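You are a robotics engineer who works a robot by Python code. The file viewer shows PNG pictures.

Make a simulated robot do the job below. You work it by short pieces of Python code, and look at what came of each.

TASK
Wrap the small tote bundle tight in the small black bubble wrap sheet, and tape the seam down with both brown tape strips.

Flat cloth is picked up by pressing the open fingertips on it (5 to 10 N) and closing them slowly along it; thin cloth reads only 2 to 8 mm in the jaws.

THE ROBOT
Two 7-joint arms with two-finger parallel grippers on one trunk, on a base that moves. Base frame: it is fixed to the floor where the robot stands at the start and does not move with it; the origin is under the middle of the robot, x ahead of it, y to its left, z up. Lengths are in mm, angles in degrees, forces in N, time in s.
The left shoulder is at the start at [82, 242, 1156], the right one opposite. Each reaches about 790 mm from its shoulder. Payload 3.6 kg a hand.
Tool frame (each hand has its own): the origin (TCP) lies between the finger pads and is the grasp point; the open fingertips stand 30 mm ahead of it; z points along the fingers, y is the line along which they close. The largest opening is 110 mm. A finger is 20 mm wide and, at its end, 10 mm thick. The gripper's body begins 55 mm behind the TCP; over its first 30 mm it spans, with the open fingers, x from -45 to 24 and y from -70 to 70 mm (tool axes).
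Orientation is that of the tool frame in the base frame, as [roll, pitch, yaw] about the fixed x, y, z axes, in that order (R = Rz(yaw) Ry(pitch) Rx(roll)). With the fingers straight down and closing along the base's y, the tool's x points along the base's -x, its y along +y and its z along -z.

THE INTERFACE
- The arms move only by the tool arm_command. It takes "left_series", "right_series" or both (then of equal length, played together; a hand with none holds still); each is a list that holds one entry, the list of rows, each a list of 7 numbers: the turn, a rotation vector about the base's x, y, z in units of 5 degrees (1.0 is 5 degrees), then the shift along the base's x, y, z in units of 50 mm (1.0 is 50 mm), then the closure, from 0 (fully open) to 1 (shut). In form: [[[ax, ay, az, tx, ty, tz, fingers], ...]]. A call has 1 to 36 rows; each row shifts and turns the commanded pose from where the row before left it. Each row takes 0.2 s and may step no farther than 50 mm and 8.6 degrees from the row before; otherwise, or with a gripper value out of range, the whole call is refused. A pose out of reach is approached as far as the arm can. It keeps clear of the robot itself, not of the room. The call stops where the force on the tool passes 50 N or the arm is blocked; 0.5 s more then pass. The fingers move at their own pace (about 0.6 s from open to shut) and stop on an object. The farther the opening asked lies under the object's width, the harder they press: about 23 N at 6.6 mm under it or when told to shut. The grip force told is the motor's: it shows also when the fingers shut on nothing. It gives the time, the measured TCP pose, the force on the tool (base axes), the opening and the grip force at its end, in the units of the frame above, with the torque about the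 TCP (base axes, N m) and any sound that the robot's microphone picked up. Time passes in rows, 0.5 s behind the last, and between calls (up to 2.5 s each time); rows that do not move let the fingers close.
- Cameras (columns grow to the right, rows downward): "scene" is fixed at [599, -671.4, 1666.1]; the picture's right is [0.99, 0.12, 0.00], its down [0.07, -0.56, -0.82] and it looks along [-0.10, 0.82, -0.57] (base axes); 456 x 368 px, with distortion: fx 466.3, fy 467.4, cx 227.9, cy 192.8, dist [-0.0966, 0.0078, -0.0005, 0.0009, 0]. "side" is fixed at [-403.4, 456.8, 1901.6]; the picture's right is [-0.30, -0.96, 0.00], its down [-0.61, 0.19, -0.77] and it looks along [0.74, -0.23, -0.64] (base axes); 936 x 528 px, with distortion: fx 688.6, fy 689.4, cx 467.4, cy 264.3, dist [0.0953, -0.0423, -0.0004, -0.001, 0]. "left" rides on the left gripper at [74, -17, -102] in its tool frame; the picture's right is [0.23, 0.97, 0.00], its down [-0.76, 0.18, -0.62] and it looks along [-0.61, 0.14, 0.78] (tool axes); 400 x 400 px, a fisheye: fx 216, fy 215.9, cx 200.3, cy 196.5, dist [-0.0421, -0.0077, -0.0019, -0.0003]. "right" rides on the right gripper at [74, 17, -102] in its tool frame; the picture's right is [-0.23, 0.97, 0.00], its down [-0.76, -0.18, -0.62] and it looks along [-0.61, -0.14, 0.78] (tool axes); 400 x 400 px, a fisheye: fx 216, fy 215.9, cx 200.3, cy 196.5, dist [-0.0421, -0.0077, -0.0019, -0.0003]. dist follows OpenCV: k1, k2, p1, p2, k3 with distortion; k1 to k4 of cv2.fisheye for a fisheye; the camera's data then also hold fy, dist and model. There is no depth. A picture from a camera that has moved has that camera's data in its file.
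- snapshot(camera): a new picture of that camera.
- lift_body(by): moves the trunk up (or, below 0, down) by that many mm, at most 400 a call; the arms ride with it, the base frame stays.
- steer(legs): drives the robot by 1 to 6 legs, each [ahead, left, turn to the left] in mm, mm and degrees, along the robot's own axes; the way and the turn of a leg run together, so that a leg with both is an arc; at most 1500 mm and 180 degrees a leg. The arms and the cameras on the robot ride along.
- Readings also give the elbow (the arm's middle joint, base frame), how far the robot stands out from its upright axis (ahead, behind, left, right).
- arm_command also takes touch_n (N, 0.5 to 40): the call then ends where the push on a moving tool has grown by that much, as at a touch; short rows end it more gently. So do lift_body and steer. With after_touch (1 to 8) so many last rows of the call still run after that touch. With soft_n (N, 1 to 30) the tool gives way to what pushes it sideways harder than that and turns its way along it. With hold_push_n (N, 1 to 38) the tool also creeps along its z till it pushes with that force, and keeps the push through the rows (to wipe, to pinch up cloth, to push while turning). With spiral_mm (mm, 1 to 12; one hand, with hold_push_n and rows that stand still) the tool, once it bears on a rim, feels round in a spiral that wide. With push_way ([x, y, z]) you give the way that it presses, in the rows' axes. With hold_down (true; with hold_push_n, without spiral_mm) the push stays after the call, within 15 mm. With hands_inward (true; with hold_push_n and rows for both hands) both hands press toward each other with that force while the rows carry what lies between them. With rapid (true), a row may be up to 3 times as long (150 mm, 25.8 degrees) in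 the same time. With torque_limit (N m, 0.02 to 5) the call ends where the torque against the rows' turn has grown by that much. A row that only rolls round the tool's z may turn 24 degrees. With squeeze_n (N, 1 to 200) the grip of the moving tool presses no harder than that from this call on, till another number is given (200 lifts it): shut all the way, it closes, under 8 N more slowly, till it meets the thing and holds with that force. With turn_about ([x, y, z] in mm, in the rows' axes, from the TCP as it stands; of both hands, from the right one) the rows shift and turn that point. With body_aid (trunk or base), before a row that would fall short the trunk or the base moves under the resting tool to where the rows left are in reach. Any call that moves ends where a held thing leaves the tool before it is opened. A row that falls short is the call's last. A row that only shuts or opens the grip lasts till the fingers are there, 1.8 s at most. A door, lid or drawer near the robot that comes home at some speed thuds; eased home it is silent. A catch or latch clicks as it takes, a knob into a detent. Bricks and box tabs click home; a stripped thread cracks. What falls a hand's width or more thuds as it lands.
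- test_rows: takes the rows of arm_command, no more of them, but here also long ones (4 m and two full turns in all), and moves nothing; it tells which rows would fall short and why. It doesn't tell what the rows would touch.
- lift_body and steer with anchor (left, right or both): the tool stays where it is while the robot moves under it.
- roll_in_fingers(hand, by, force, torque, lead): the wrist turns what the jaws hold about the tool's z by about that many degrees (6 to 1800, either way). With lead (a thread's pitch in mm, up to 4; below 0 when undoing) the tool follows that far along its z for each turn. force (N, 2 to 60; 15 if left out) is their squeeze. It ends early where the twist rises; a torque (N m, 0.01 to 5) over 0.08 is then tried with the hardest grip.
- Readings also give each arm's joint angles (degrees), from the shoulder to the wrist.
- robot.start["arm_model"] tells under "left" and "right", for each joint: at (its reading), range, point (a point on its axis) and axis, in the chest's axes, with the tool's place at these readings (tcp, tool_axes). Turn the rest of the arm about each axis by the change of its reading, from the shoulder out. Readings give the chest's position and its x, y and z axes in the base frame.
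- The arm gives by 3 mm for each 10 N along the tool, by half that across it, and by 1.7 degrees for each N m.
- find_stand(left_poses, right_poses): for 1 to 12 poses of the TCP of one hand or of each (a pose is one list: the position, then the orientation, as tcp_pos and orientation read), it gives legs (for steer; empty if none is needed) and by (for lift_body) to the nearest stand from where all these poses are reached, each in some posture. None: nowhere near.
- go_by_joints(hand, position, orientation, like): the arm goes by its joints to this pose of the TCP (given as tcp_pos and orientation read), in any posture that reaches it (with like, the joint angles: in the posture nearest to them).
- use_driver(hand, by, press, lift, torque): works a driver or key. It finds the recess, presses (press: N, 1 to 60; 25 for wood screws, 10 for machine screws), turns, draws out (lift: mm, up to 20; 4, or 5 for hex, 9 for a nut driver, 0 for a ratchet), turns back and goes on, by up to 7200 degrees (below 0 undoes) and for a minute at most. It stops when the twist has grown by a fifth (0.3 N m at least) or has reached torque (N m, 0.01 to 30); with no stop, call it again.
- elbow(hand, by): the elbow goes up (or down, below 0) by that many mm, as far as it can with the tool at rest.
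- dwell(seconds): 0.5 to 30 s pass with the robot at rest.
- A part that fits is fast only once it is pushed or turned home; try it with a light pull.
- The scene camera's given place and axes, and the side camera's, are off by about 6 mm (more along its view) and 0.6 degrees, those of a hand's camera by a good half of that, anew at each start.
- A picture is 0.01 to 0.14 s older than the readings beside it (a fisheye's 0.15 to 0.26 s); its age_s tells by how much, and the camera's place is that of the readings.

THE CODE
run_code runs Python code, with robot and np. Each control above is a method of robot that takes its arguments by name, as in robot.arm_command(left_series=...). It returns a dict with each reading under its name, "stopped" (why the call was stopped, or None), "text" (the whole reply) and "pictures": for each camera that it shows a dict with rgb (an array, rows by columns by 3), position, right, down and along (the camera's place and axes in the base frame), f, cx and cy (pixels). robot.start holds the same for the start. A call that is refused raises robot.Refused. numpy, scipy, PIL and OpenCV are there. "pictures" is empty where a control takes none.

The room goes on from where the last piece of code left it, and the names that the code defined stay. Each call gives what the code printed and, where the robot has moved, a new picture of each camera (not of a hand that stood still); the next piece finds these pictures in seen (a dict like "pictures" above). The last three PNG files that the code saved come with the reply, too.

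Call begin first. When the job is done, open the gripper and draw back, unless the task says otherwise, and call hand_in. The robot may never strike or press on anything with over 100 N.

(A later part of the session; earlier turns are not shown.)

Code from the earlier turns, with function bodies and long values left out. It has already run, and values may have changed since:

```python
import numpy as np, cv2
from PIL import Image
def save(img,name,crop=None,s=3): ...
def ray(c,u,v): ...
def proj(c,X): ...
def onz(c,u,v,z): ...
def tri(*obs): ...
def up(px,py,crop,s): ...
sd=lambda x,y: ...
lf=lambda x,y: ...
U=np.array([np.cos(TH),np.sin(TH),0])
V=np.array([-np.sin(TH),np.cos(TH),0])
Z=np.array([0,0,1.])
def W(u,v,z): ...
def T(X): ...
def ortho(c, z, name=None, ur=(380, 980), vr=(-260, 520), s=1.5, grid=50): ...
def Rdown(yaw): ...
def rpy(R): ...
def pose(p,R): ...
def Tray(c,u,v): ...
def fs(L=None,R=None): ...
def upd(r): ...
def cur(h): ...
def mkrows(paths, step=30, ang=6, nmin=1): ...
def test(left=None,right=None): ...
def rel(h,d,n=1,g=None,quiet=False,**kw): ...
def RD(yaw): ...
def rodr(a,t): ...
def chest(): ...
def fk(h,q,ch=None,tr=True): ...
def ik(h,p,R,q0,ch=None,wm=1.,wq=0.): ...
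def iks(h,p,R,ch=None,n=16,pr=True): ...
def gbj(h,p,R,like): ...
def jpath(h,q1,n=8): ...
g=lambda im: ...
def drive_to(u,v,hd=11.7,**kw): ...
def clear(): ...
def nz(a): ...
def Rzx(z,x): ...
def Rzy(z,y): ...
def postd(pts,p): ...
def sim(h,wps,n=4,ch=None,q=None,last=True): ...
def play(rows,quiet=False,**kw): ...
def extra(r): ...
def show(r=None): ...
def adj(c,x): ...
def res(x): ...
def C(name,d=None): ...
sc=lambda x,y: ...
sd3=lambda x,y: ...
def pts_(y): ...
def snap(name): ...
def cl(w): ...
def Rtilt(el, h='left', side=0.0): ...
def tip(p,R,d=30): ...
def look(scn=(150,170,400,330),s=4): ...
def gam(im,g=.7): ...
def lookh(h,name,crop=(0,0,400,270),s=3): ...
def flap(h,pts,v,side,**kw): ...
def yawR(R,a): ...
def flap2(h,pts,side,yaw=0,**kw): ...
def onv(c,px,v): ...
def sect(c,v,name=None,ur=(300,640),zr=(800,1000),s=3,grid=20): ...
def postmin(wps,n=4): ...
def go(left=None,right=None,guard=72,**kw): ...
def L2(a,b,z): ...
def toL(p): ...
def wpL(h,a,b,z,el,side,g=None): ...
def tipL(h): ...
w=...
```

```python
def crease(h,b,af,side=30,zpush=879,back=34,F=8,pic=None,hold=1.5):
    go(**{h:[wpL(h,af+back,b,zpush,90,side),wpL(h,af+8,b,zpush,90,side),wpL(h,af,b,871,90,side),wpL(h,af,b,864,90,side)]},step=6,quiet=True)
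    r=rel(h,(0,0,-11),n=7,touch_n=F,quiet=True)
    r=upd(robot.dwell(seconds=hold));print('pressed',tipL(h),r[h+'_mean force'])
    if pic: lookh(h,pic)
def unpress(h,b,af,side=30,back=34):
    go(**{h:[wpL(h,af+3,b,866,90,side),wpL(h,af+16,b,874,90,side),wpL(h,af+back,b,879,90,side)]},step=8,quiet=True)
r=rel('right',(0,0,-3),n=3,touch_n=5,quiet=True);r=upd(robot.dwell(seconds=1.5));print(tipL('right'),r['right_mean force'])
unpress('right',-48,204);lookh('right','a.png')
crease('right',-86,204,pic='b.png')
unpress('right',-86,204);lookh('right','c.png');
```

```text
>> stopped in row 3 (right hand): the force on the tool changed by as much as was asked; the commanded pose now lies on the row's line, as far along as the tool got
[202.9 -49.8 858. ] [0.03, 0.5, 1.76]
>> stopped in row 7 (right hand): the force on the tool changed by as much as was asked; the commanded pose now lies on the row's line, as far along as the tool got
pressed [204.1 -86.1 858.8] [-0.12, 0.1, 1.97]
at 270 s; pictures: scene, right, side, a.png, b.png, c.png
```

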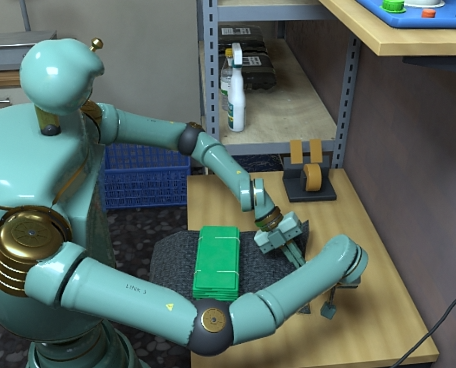

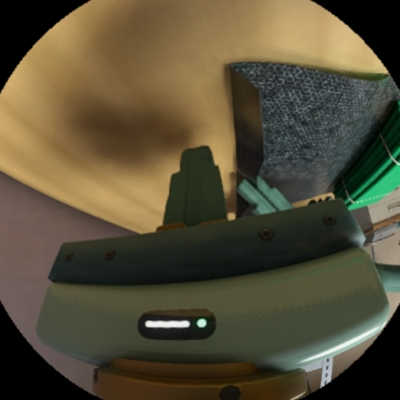

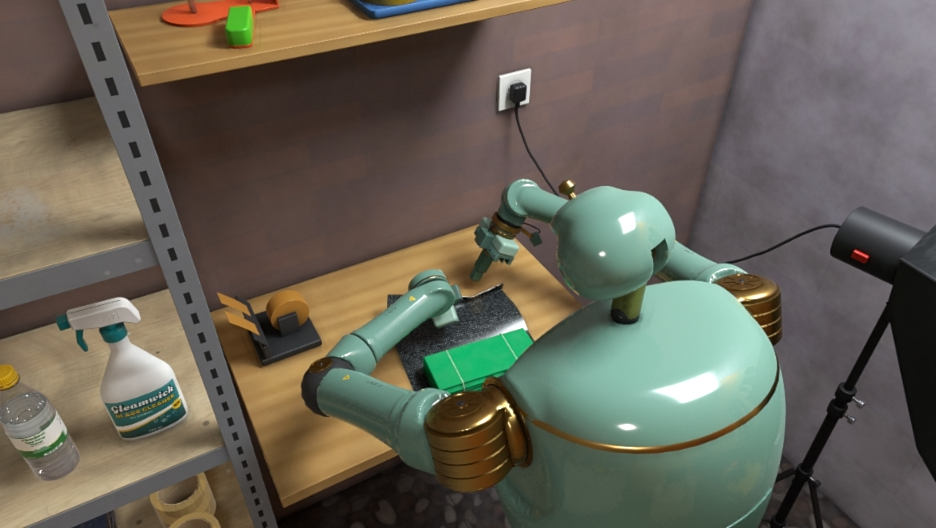

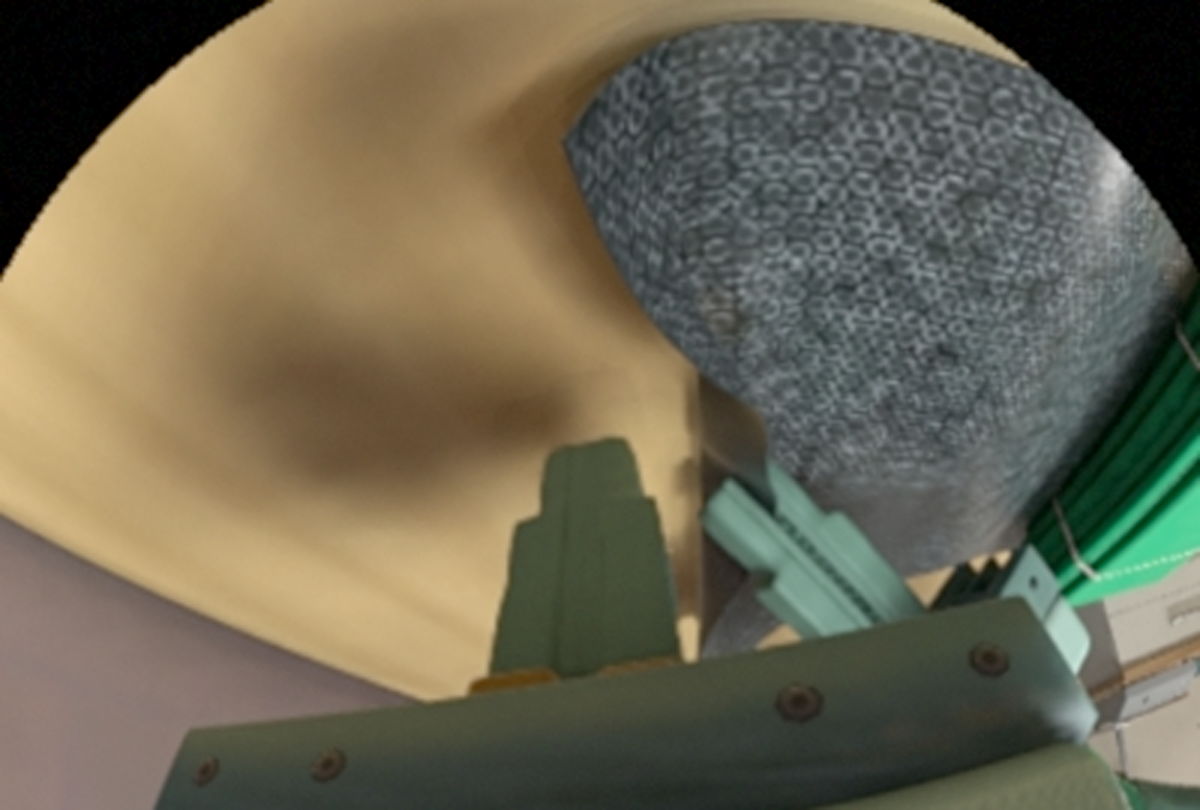

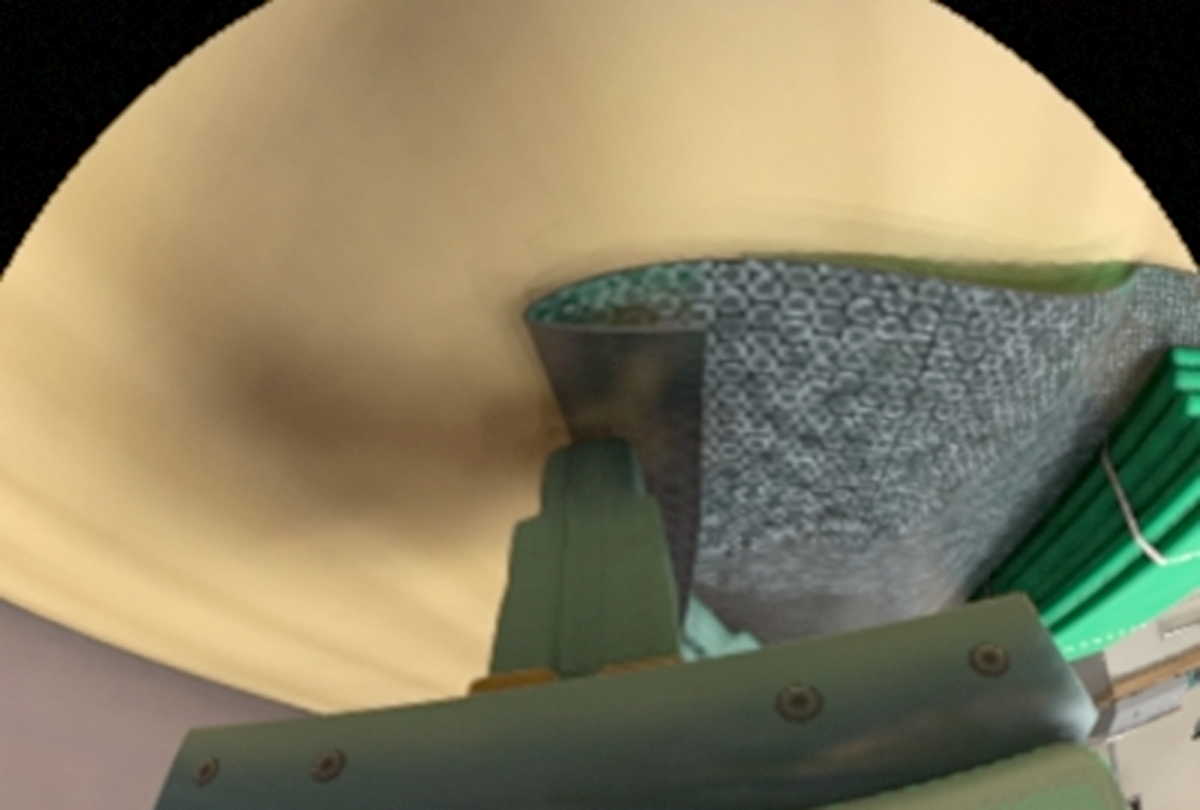

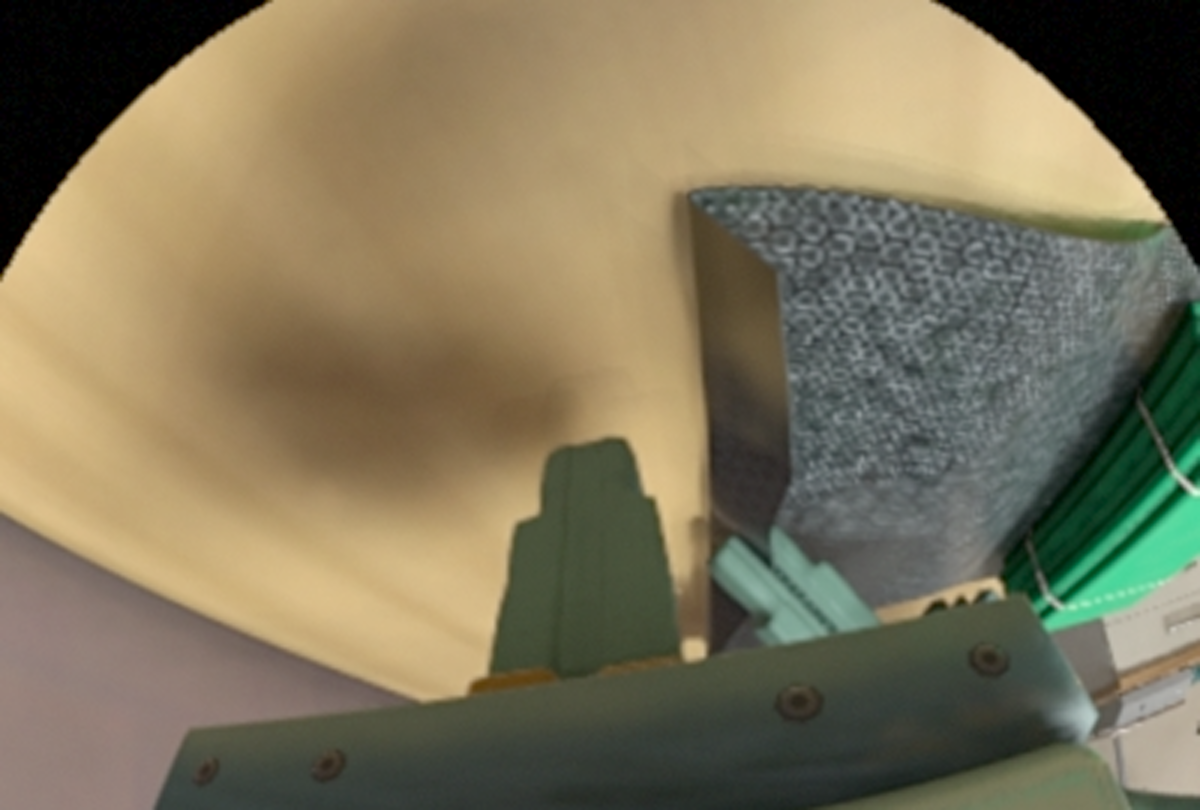

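```python
crease('right',-100,204,F=4,hold=.5)
rel('left',(0,0,4),n=2,quiet=True)
play({'left':[[0,0,0,0,0,0,cl(x)] for x in(8,12,12)]},quiet=True)
p,R=cur('left');go(left=(p-45*R[:,2],None),step=8,quiet=True)
go(left=[wpL('left',170,60,960,75,25,1.),wpL('left',235,110,940,90,30)],step=15);clear()
lookh('left','a.png');look((170,200,420,360));lookh('left','b.png');
```

```text
>> stopped in row 6 (right hand): the force on the tool changed by as much as was asked; the commanded pose now lies on the row's line, as far along as the tool got
pressed [204.9 -99.8 858. ] [-0.46, 0.49, 2.35]
L [746.7 152.1 964.5] z [-0.06 -0.5  -0.86] y [ 0.99 -0.11 -0.  ] F [0.4 0.7 0.6] w 0.1 gf 16.2 elb [ 477.  314. 1129.] q [  91   14  -73   35  134 -103  -46]
R [691.  -84.8 883.9] z [ 0.05  0.5  -0.86] y [-0.99  0.1   0.  ] F [-0.6  0.1  2.1] w 0.2 gf 18.3 elb [ 433. -333. 1042.] q [ 72  27 -63  70 111 -87 -24]
 post dist (axis) 188.0
 right min v -334.0
at 281 s; pictures: scene, right, left, side, a.png, b.png
```

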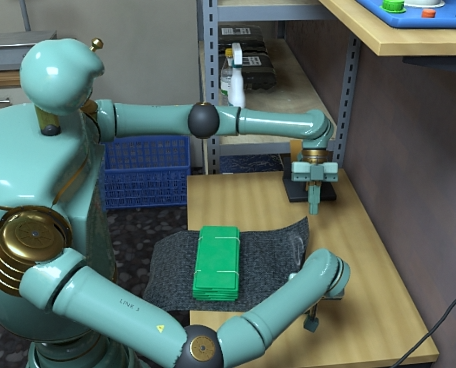

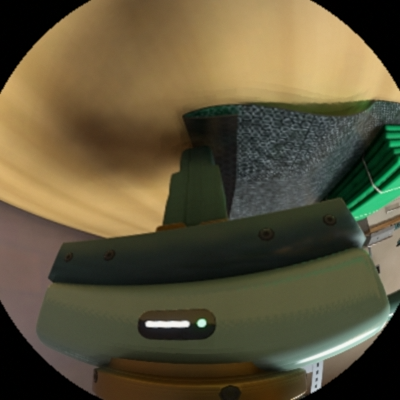

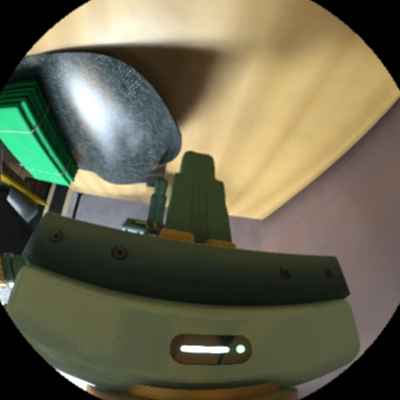

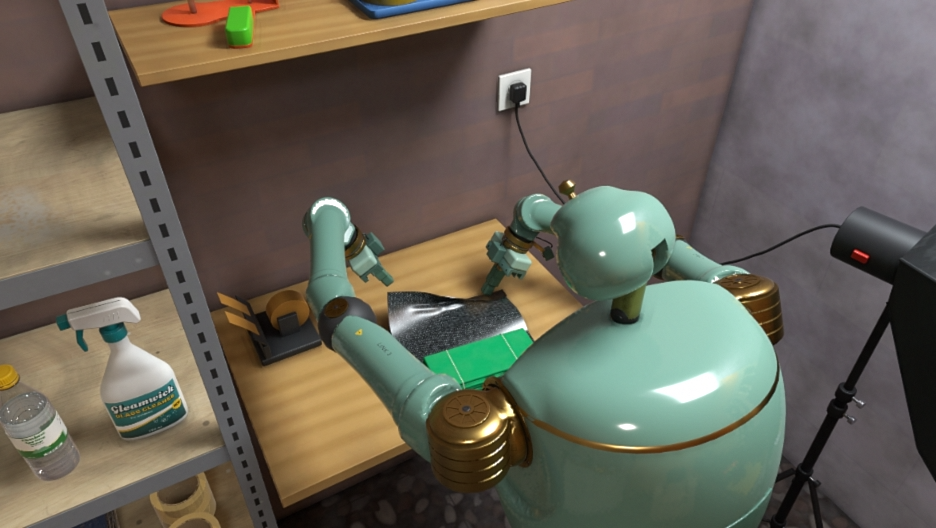

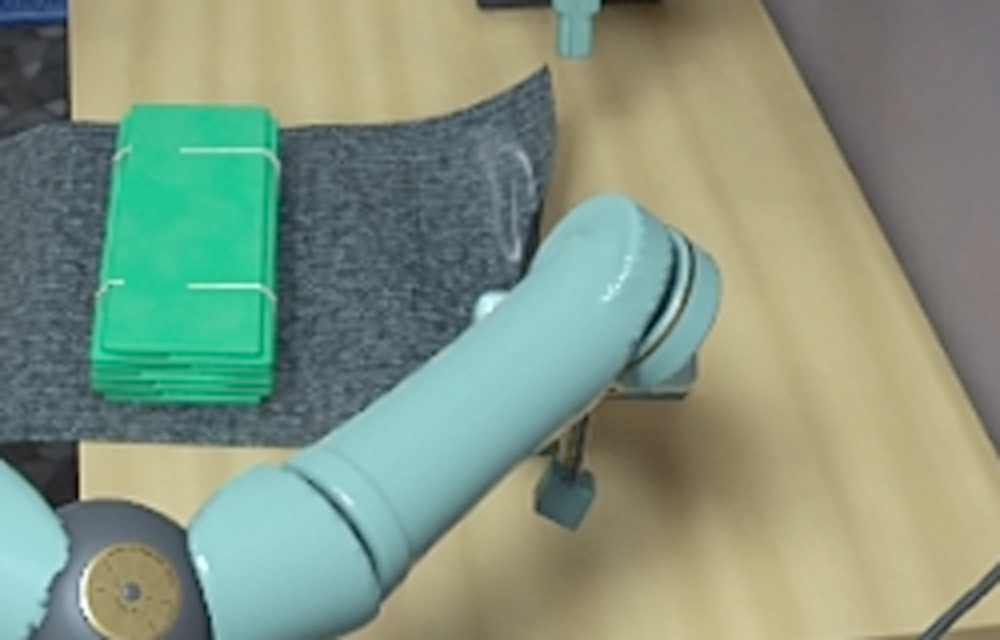

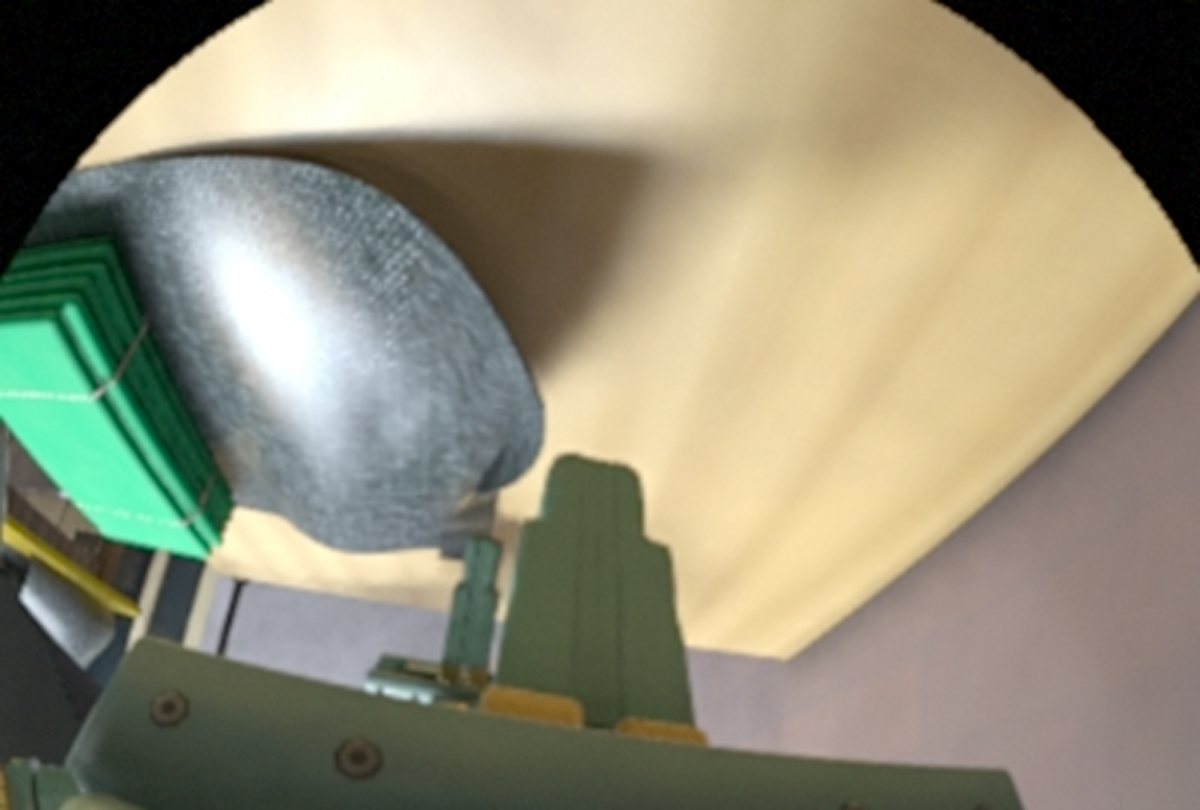

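```python
def crease2(h,b,af,side=30,zpush=879,back=36,F=7,pic=None,hold=1.,elb=76):
    go(**{h:[wpL(h,af+back,b,zpush,elb,side),wpL(h,af+9,b,zpush,86,side),wpL(h,af,b,871,90,side),wpL(h,af,b,864,90,side)]},step=6,quiet=True)
    r=rel(h,(0,0,-11),n=7,touch_n=F,quiet=True)
    r=upd(robot.dwell(seconds=hold));print('pressed',tipL(h),r[h+'_mean force'])
    if pic: lookh(h,pic)
    go(**{h:[wpL(h,af+3,b,866,90,side),wpL(h,af+16,b,874,84,side),wpL(h,af+back,b,zpush,elb,side)]},step=8,quiet=True)
go(left=[wpL('left',250,90,940,74,30),wpL('left',250,12,920,72,30),wpL('left',246,12,882,74,30)],step=12,quiet=True)
crease2('left',12,205,pic='a.png')
crease2('left',50,205,pic='b.png')
lookh('left','c.png');
```

```text
>> stopped in row 7 (left hand): the force on the tool changed by as much as was asked; the commanded pose now lies on the row's line, as far along as the tool got
pressed [204.7  11.5 858. ] [0.19, -0.29, 1.8]
pressed [208.   50.4 855.7] [1.22, 0.43, 3.58]
at 300 s; pictures: scene, left, side, a.png, b.png, c.png
```

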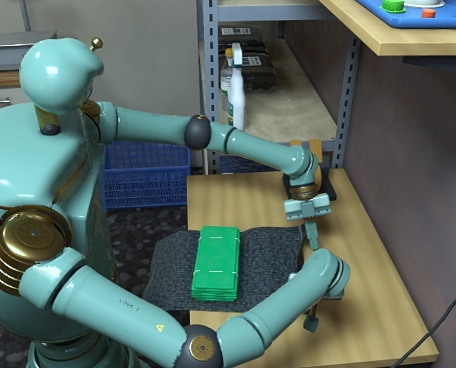

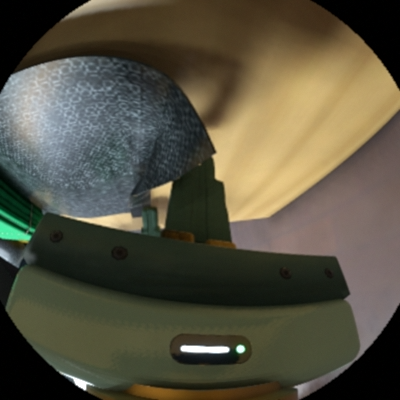

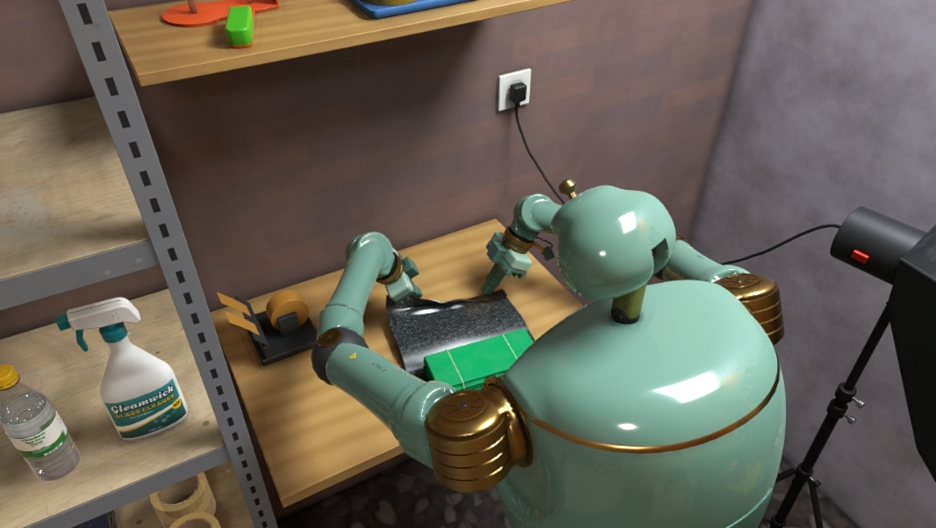

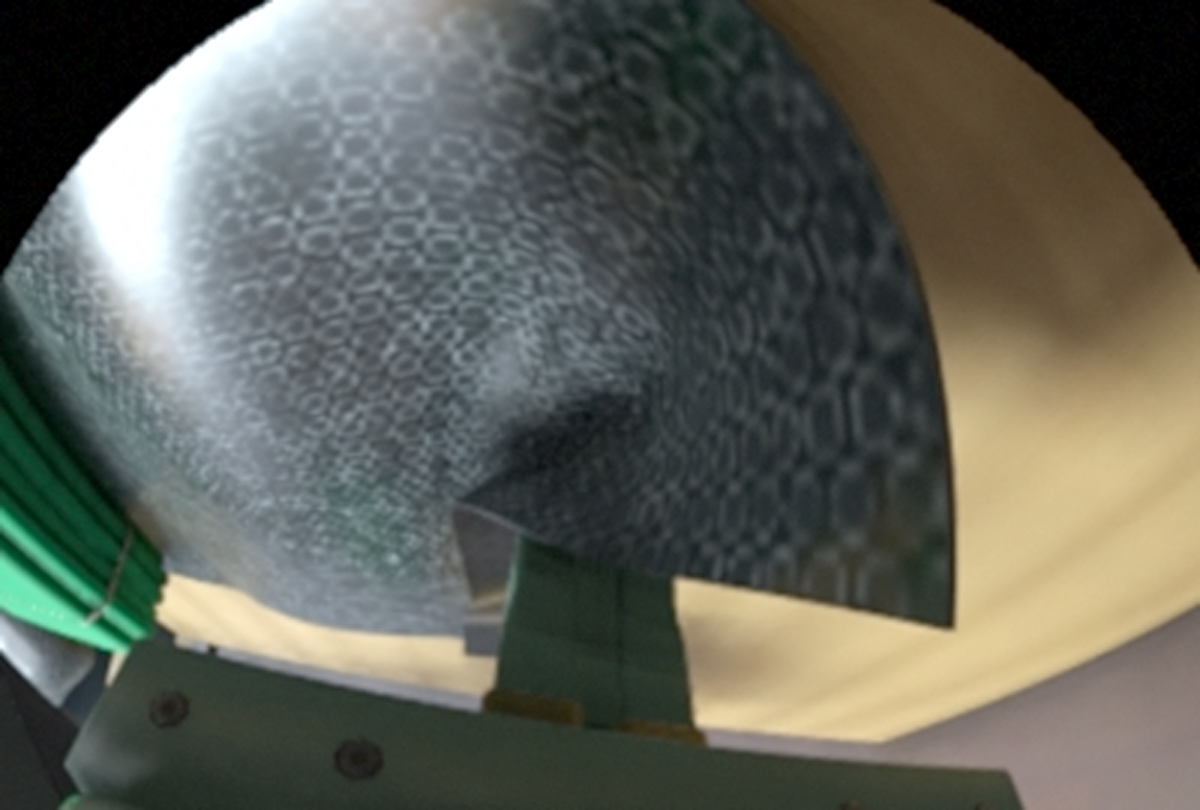

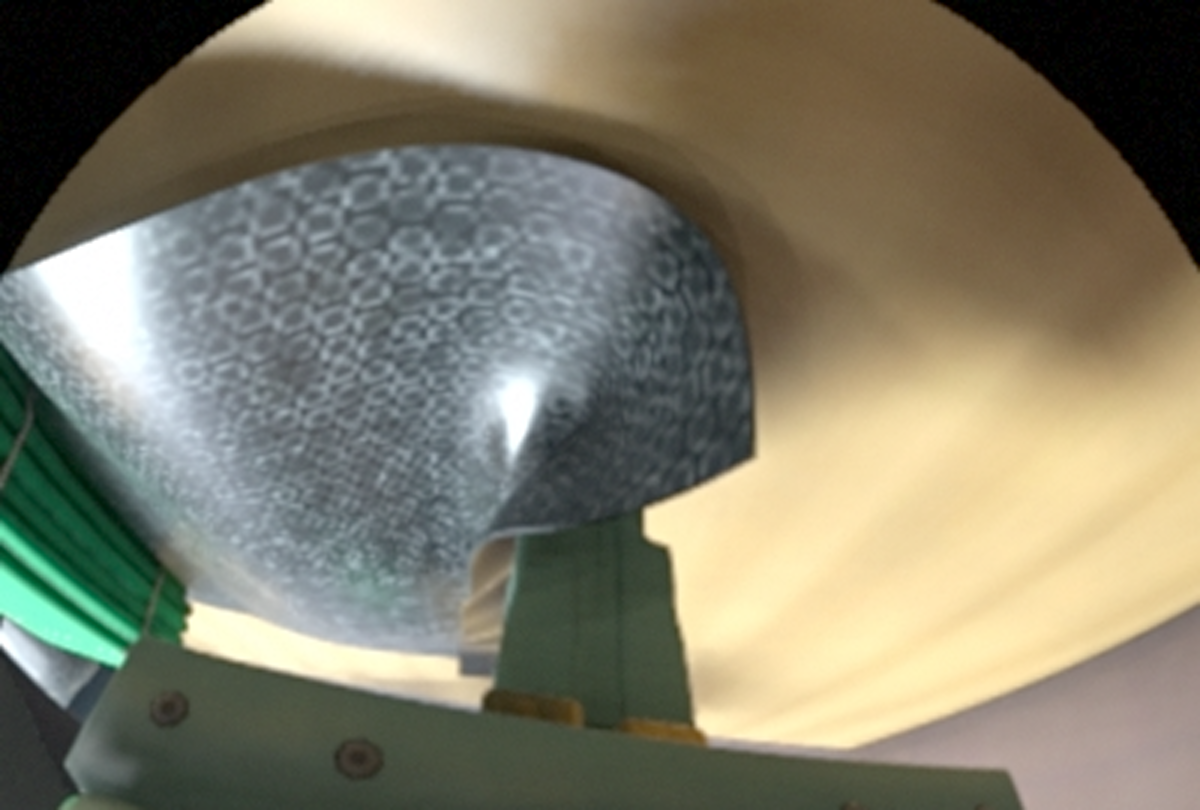

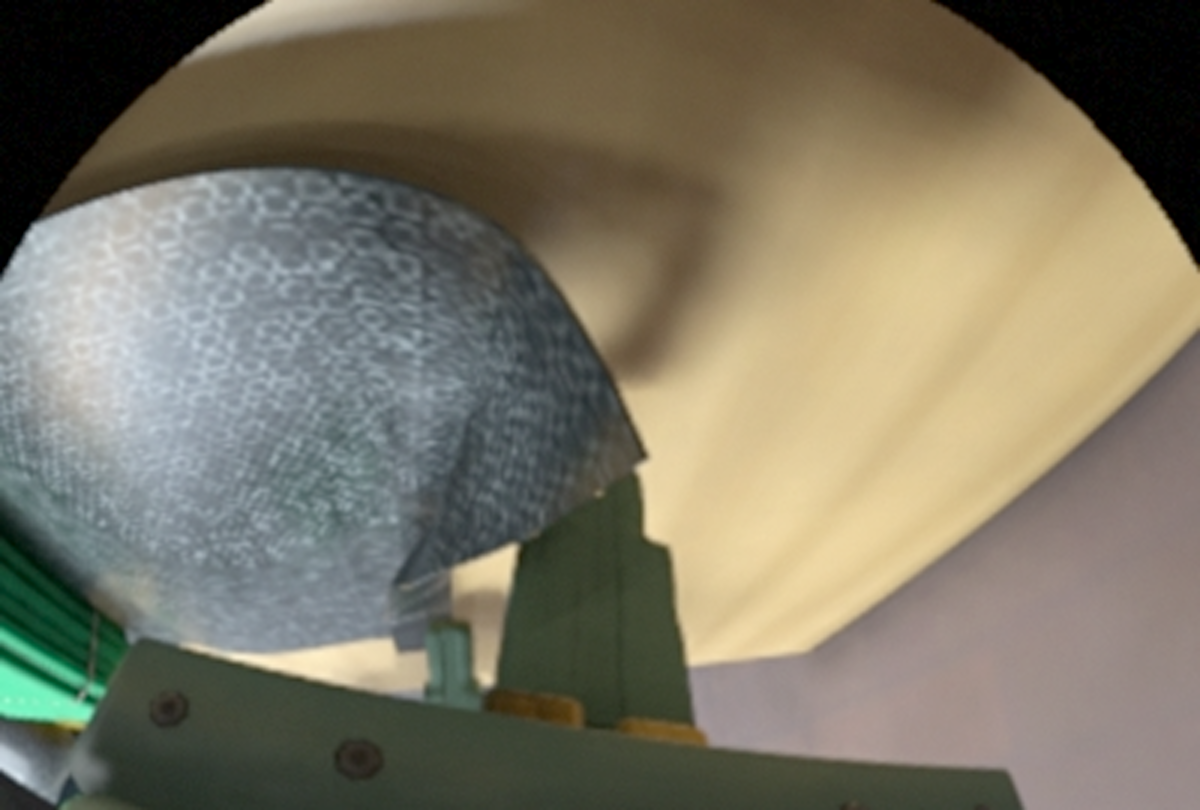

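```python
go(left=[wpL('left',252,40,885,72,30),wpL('left',250,60,950,74,25),wpL('left',200,120,975,85,0)],step=12,quiet=True)
def orthoL(c,z,name=None,ar=(-80,280),br=(-170,170),s=3,grid=20):
    a=np.arange(ar[1],ar[0],-1/s);b=np.arange(br[1],br[0],-1/s);bb,aa=np.meshgrid(b,a)
    u,v,_=L2(aa,bb,0);X=u.reshape(-1,1)*U+v.reshape(-1,1)*V+z*Z
    p=proj(c,X).astype(np.float32).reshape(*aa.shape,2)
    im=gam(cv2.remap(np.ascontiguousarray(c['rgb']),p[...,0],p[...,1],cv2.INTER_CUBIC));ov=im.copy()
    for k in range(int(np.ceil(ar[0]/grid))*grid,int(ar[1]),grid):
        y=int(round((ar[1]-k)*s));cv2.line(ov,(0,y),(im.shape[1],y),(255,255,255),1)
        for I in(im,ov): cv2.putText(I,str(k),(2,y-2),0,.42,(255,255,0),1)
    for k in range(int(np.ceil(br[0]/grid))*grid,int(br[1]),grid):
        x=int(round((br[1]-k)*s));cv2.line(ov,(x,0),(x,im.shape[0]),(255,255,255),1)
        for I in(im,ov): cv2.putText(I,str(k),(x+2,12),0,.42,(255,255,0),1)
    im=cv2.addWeighted(im,.8,ov,.2,0)
    if name: Image.fromarray(im).save(name)
    return im
c=lookh('left','b.png');orthoL(c,855,'a.png');orthoL(snap('side'),855,'c.png');
```

```text
at 304 s; pictures: scene, left, side, b.png, a.png, c.png
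```

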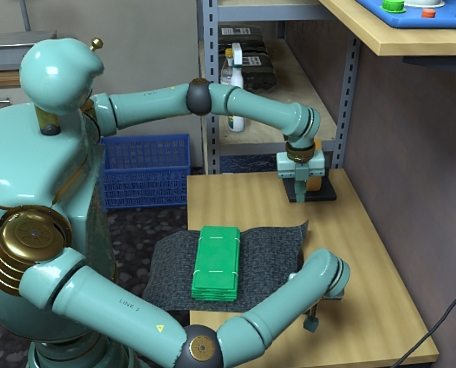

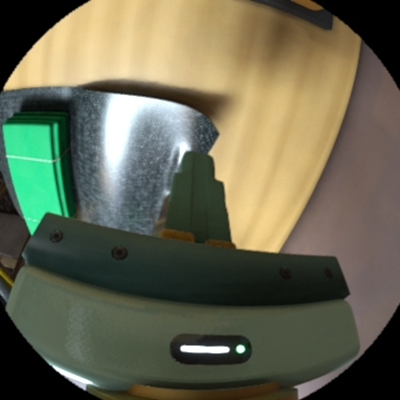

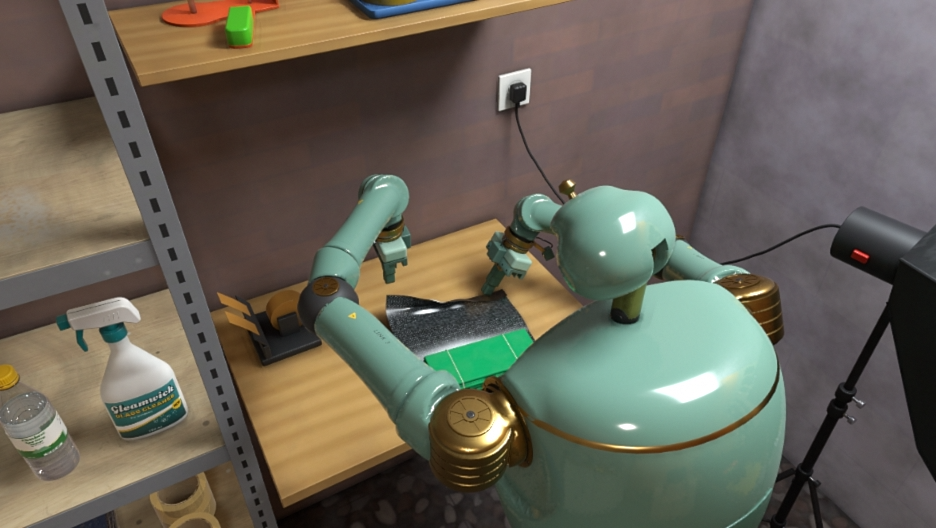

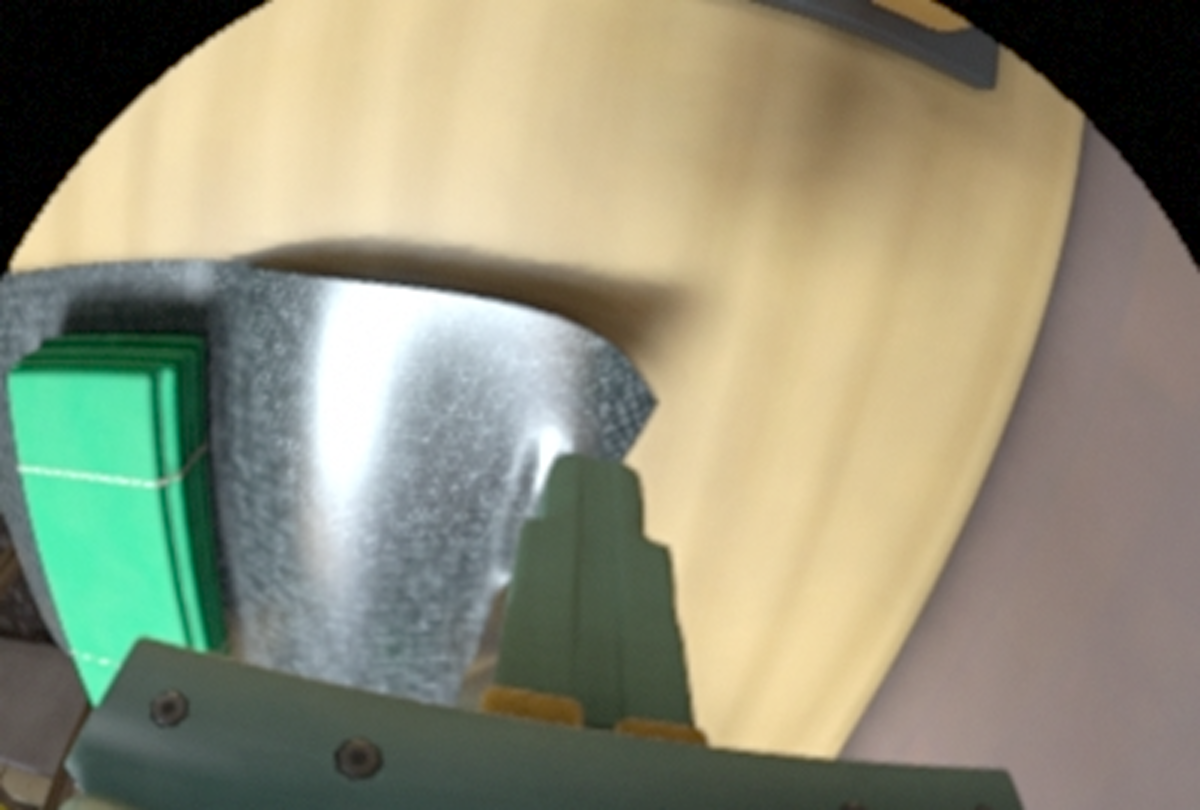

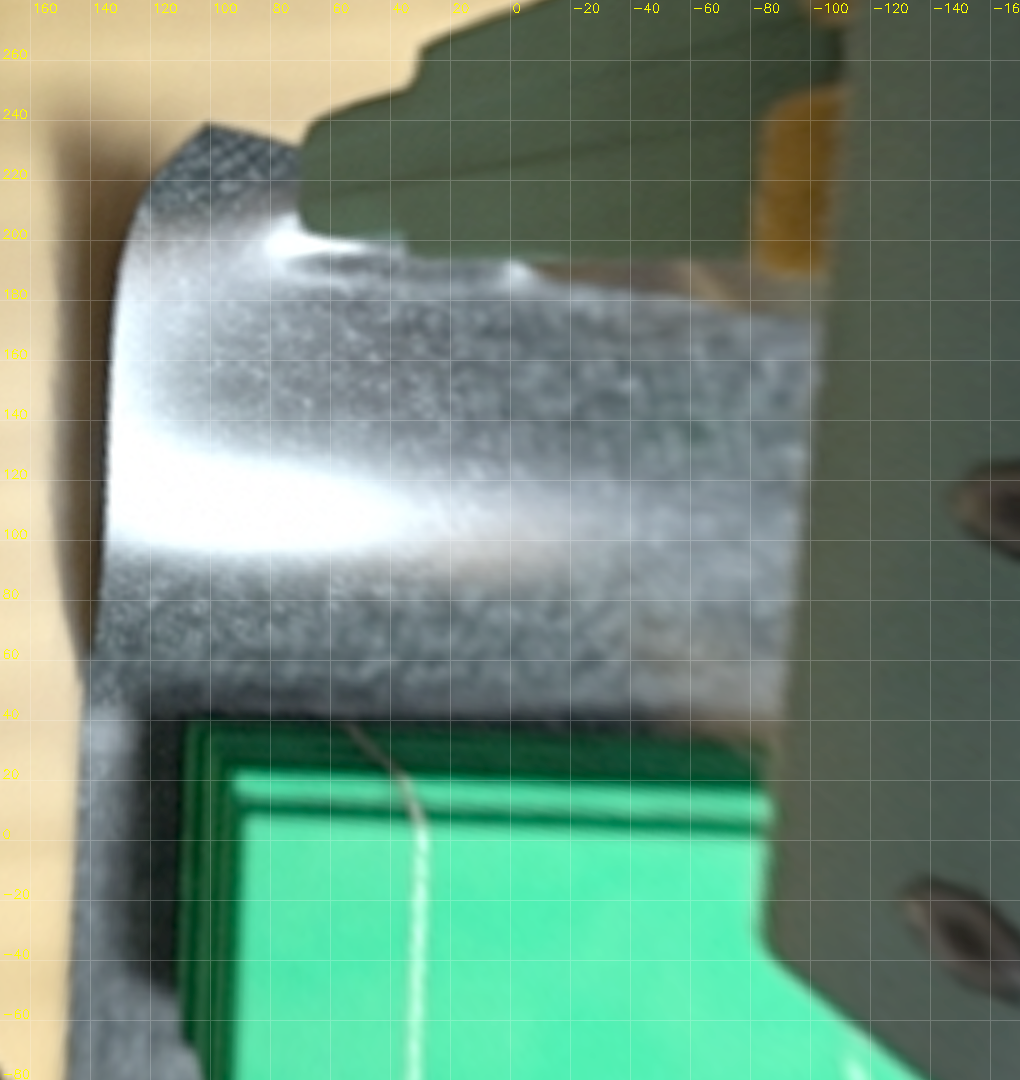

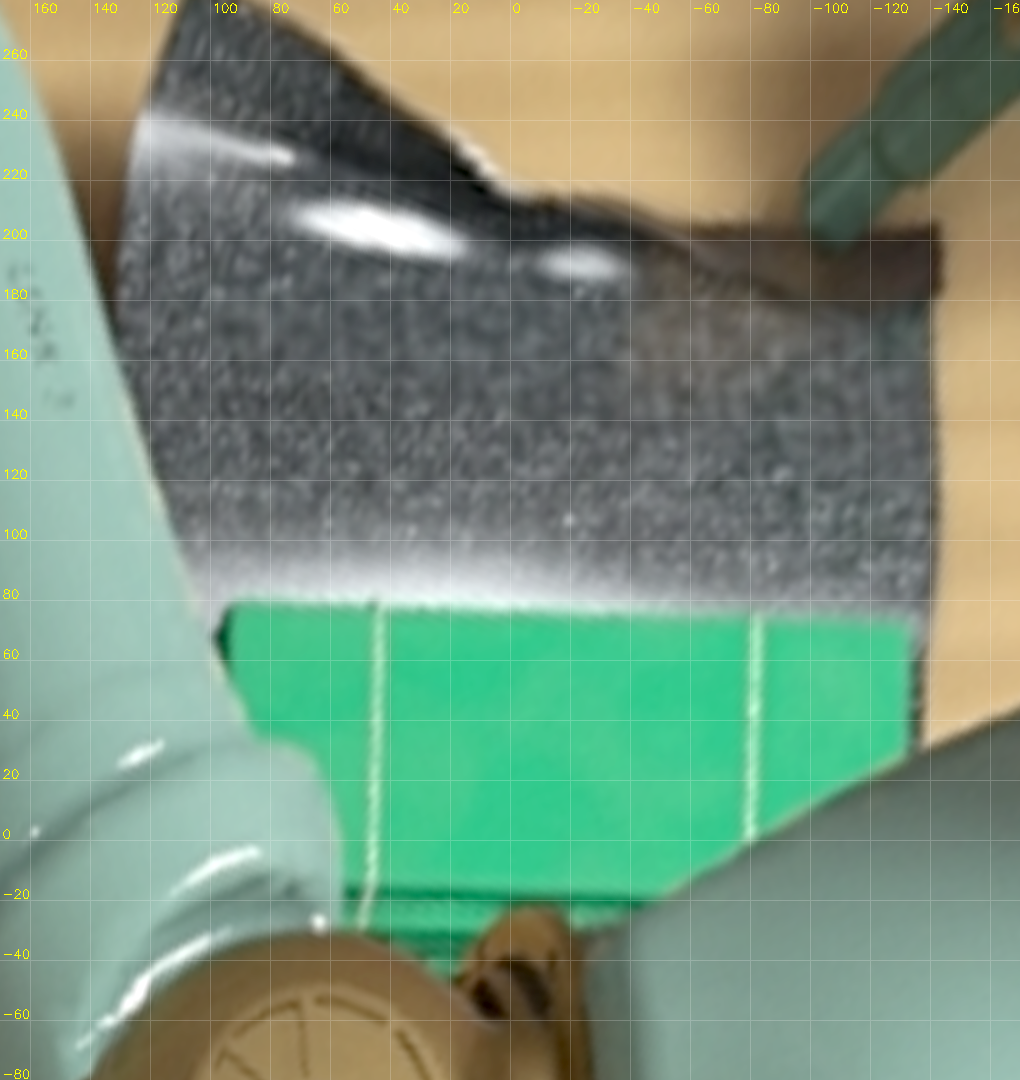

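```python
def crease3(h,b,af,side=30,zpush=882,back=44,F=7,pic=None,hold=1.,elb=76):
    go(**{h:[wpL(h,af+back,b,zpush,elb,side),wpL(h,af+10,b,zpush,86,side),wpL(h,af-2,b,876,90,side),wpL(h,af-2,b,869,90,side),wpL(h,af,b,864,90,side)]},step=6,quiet=True)
    r=rel(h,(0,0,-10),n=7,touch_n=F,quiet=True)
    r=upd(robot.dwell(seconds=hold));print('pressed',tipL(h),r[h+'_mean force'])
    if pic: lookh(h,pic)
    go(**{h:[wpL(h,af+2,b,868,90,side),wpL(h,af+14,b,878,84,side),wpL(h,af+back,b,zpush,elb,side)]},step=8,quiet=True)
go(left=[wpL('left',252,70,945,74,28),wpL('left',252,45,915,72,30),wpL('left',248,45,884,74,30)],step=12,quiet=True)
crease3('left',45,198,pic='a.png')
crease3('left',85,200,pic='b.png')
lookh('left','c.png');
```

```text
>> stopped in row 7 (left hand): the force on the tool changed by as much as was asked; the commanded pose now lies on the row's line, as far along as the tool got
pressed [197.4  46.  859.5] [0.06, 0.05, 2.34]
pressed [200.3  85.5 857.7] [-0.72, -0.25, 6.71]
at 323 s; pictures: scene, left, side, a.png, b.png, c.png
```

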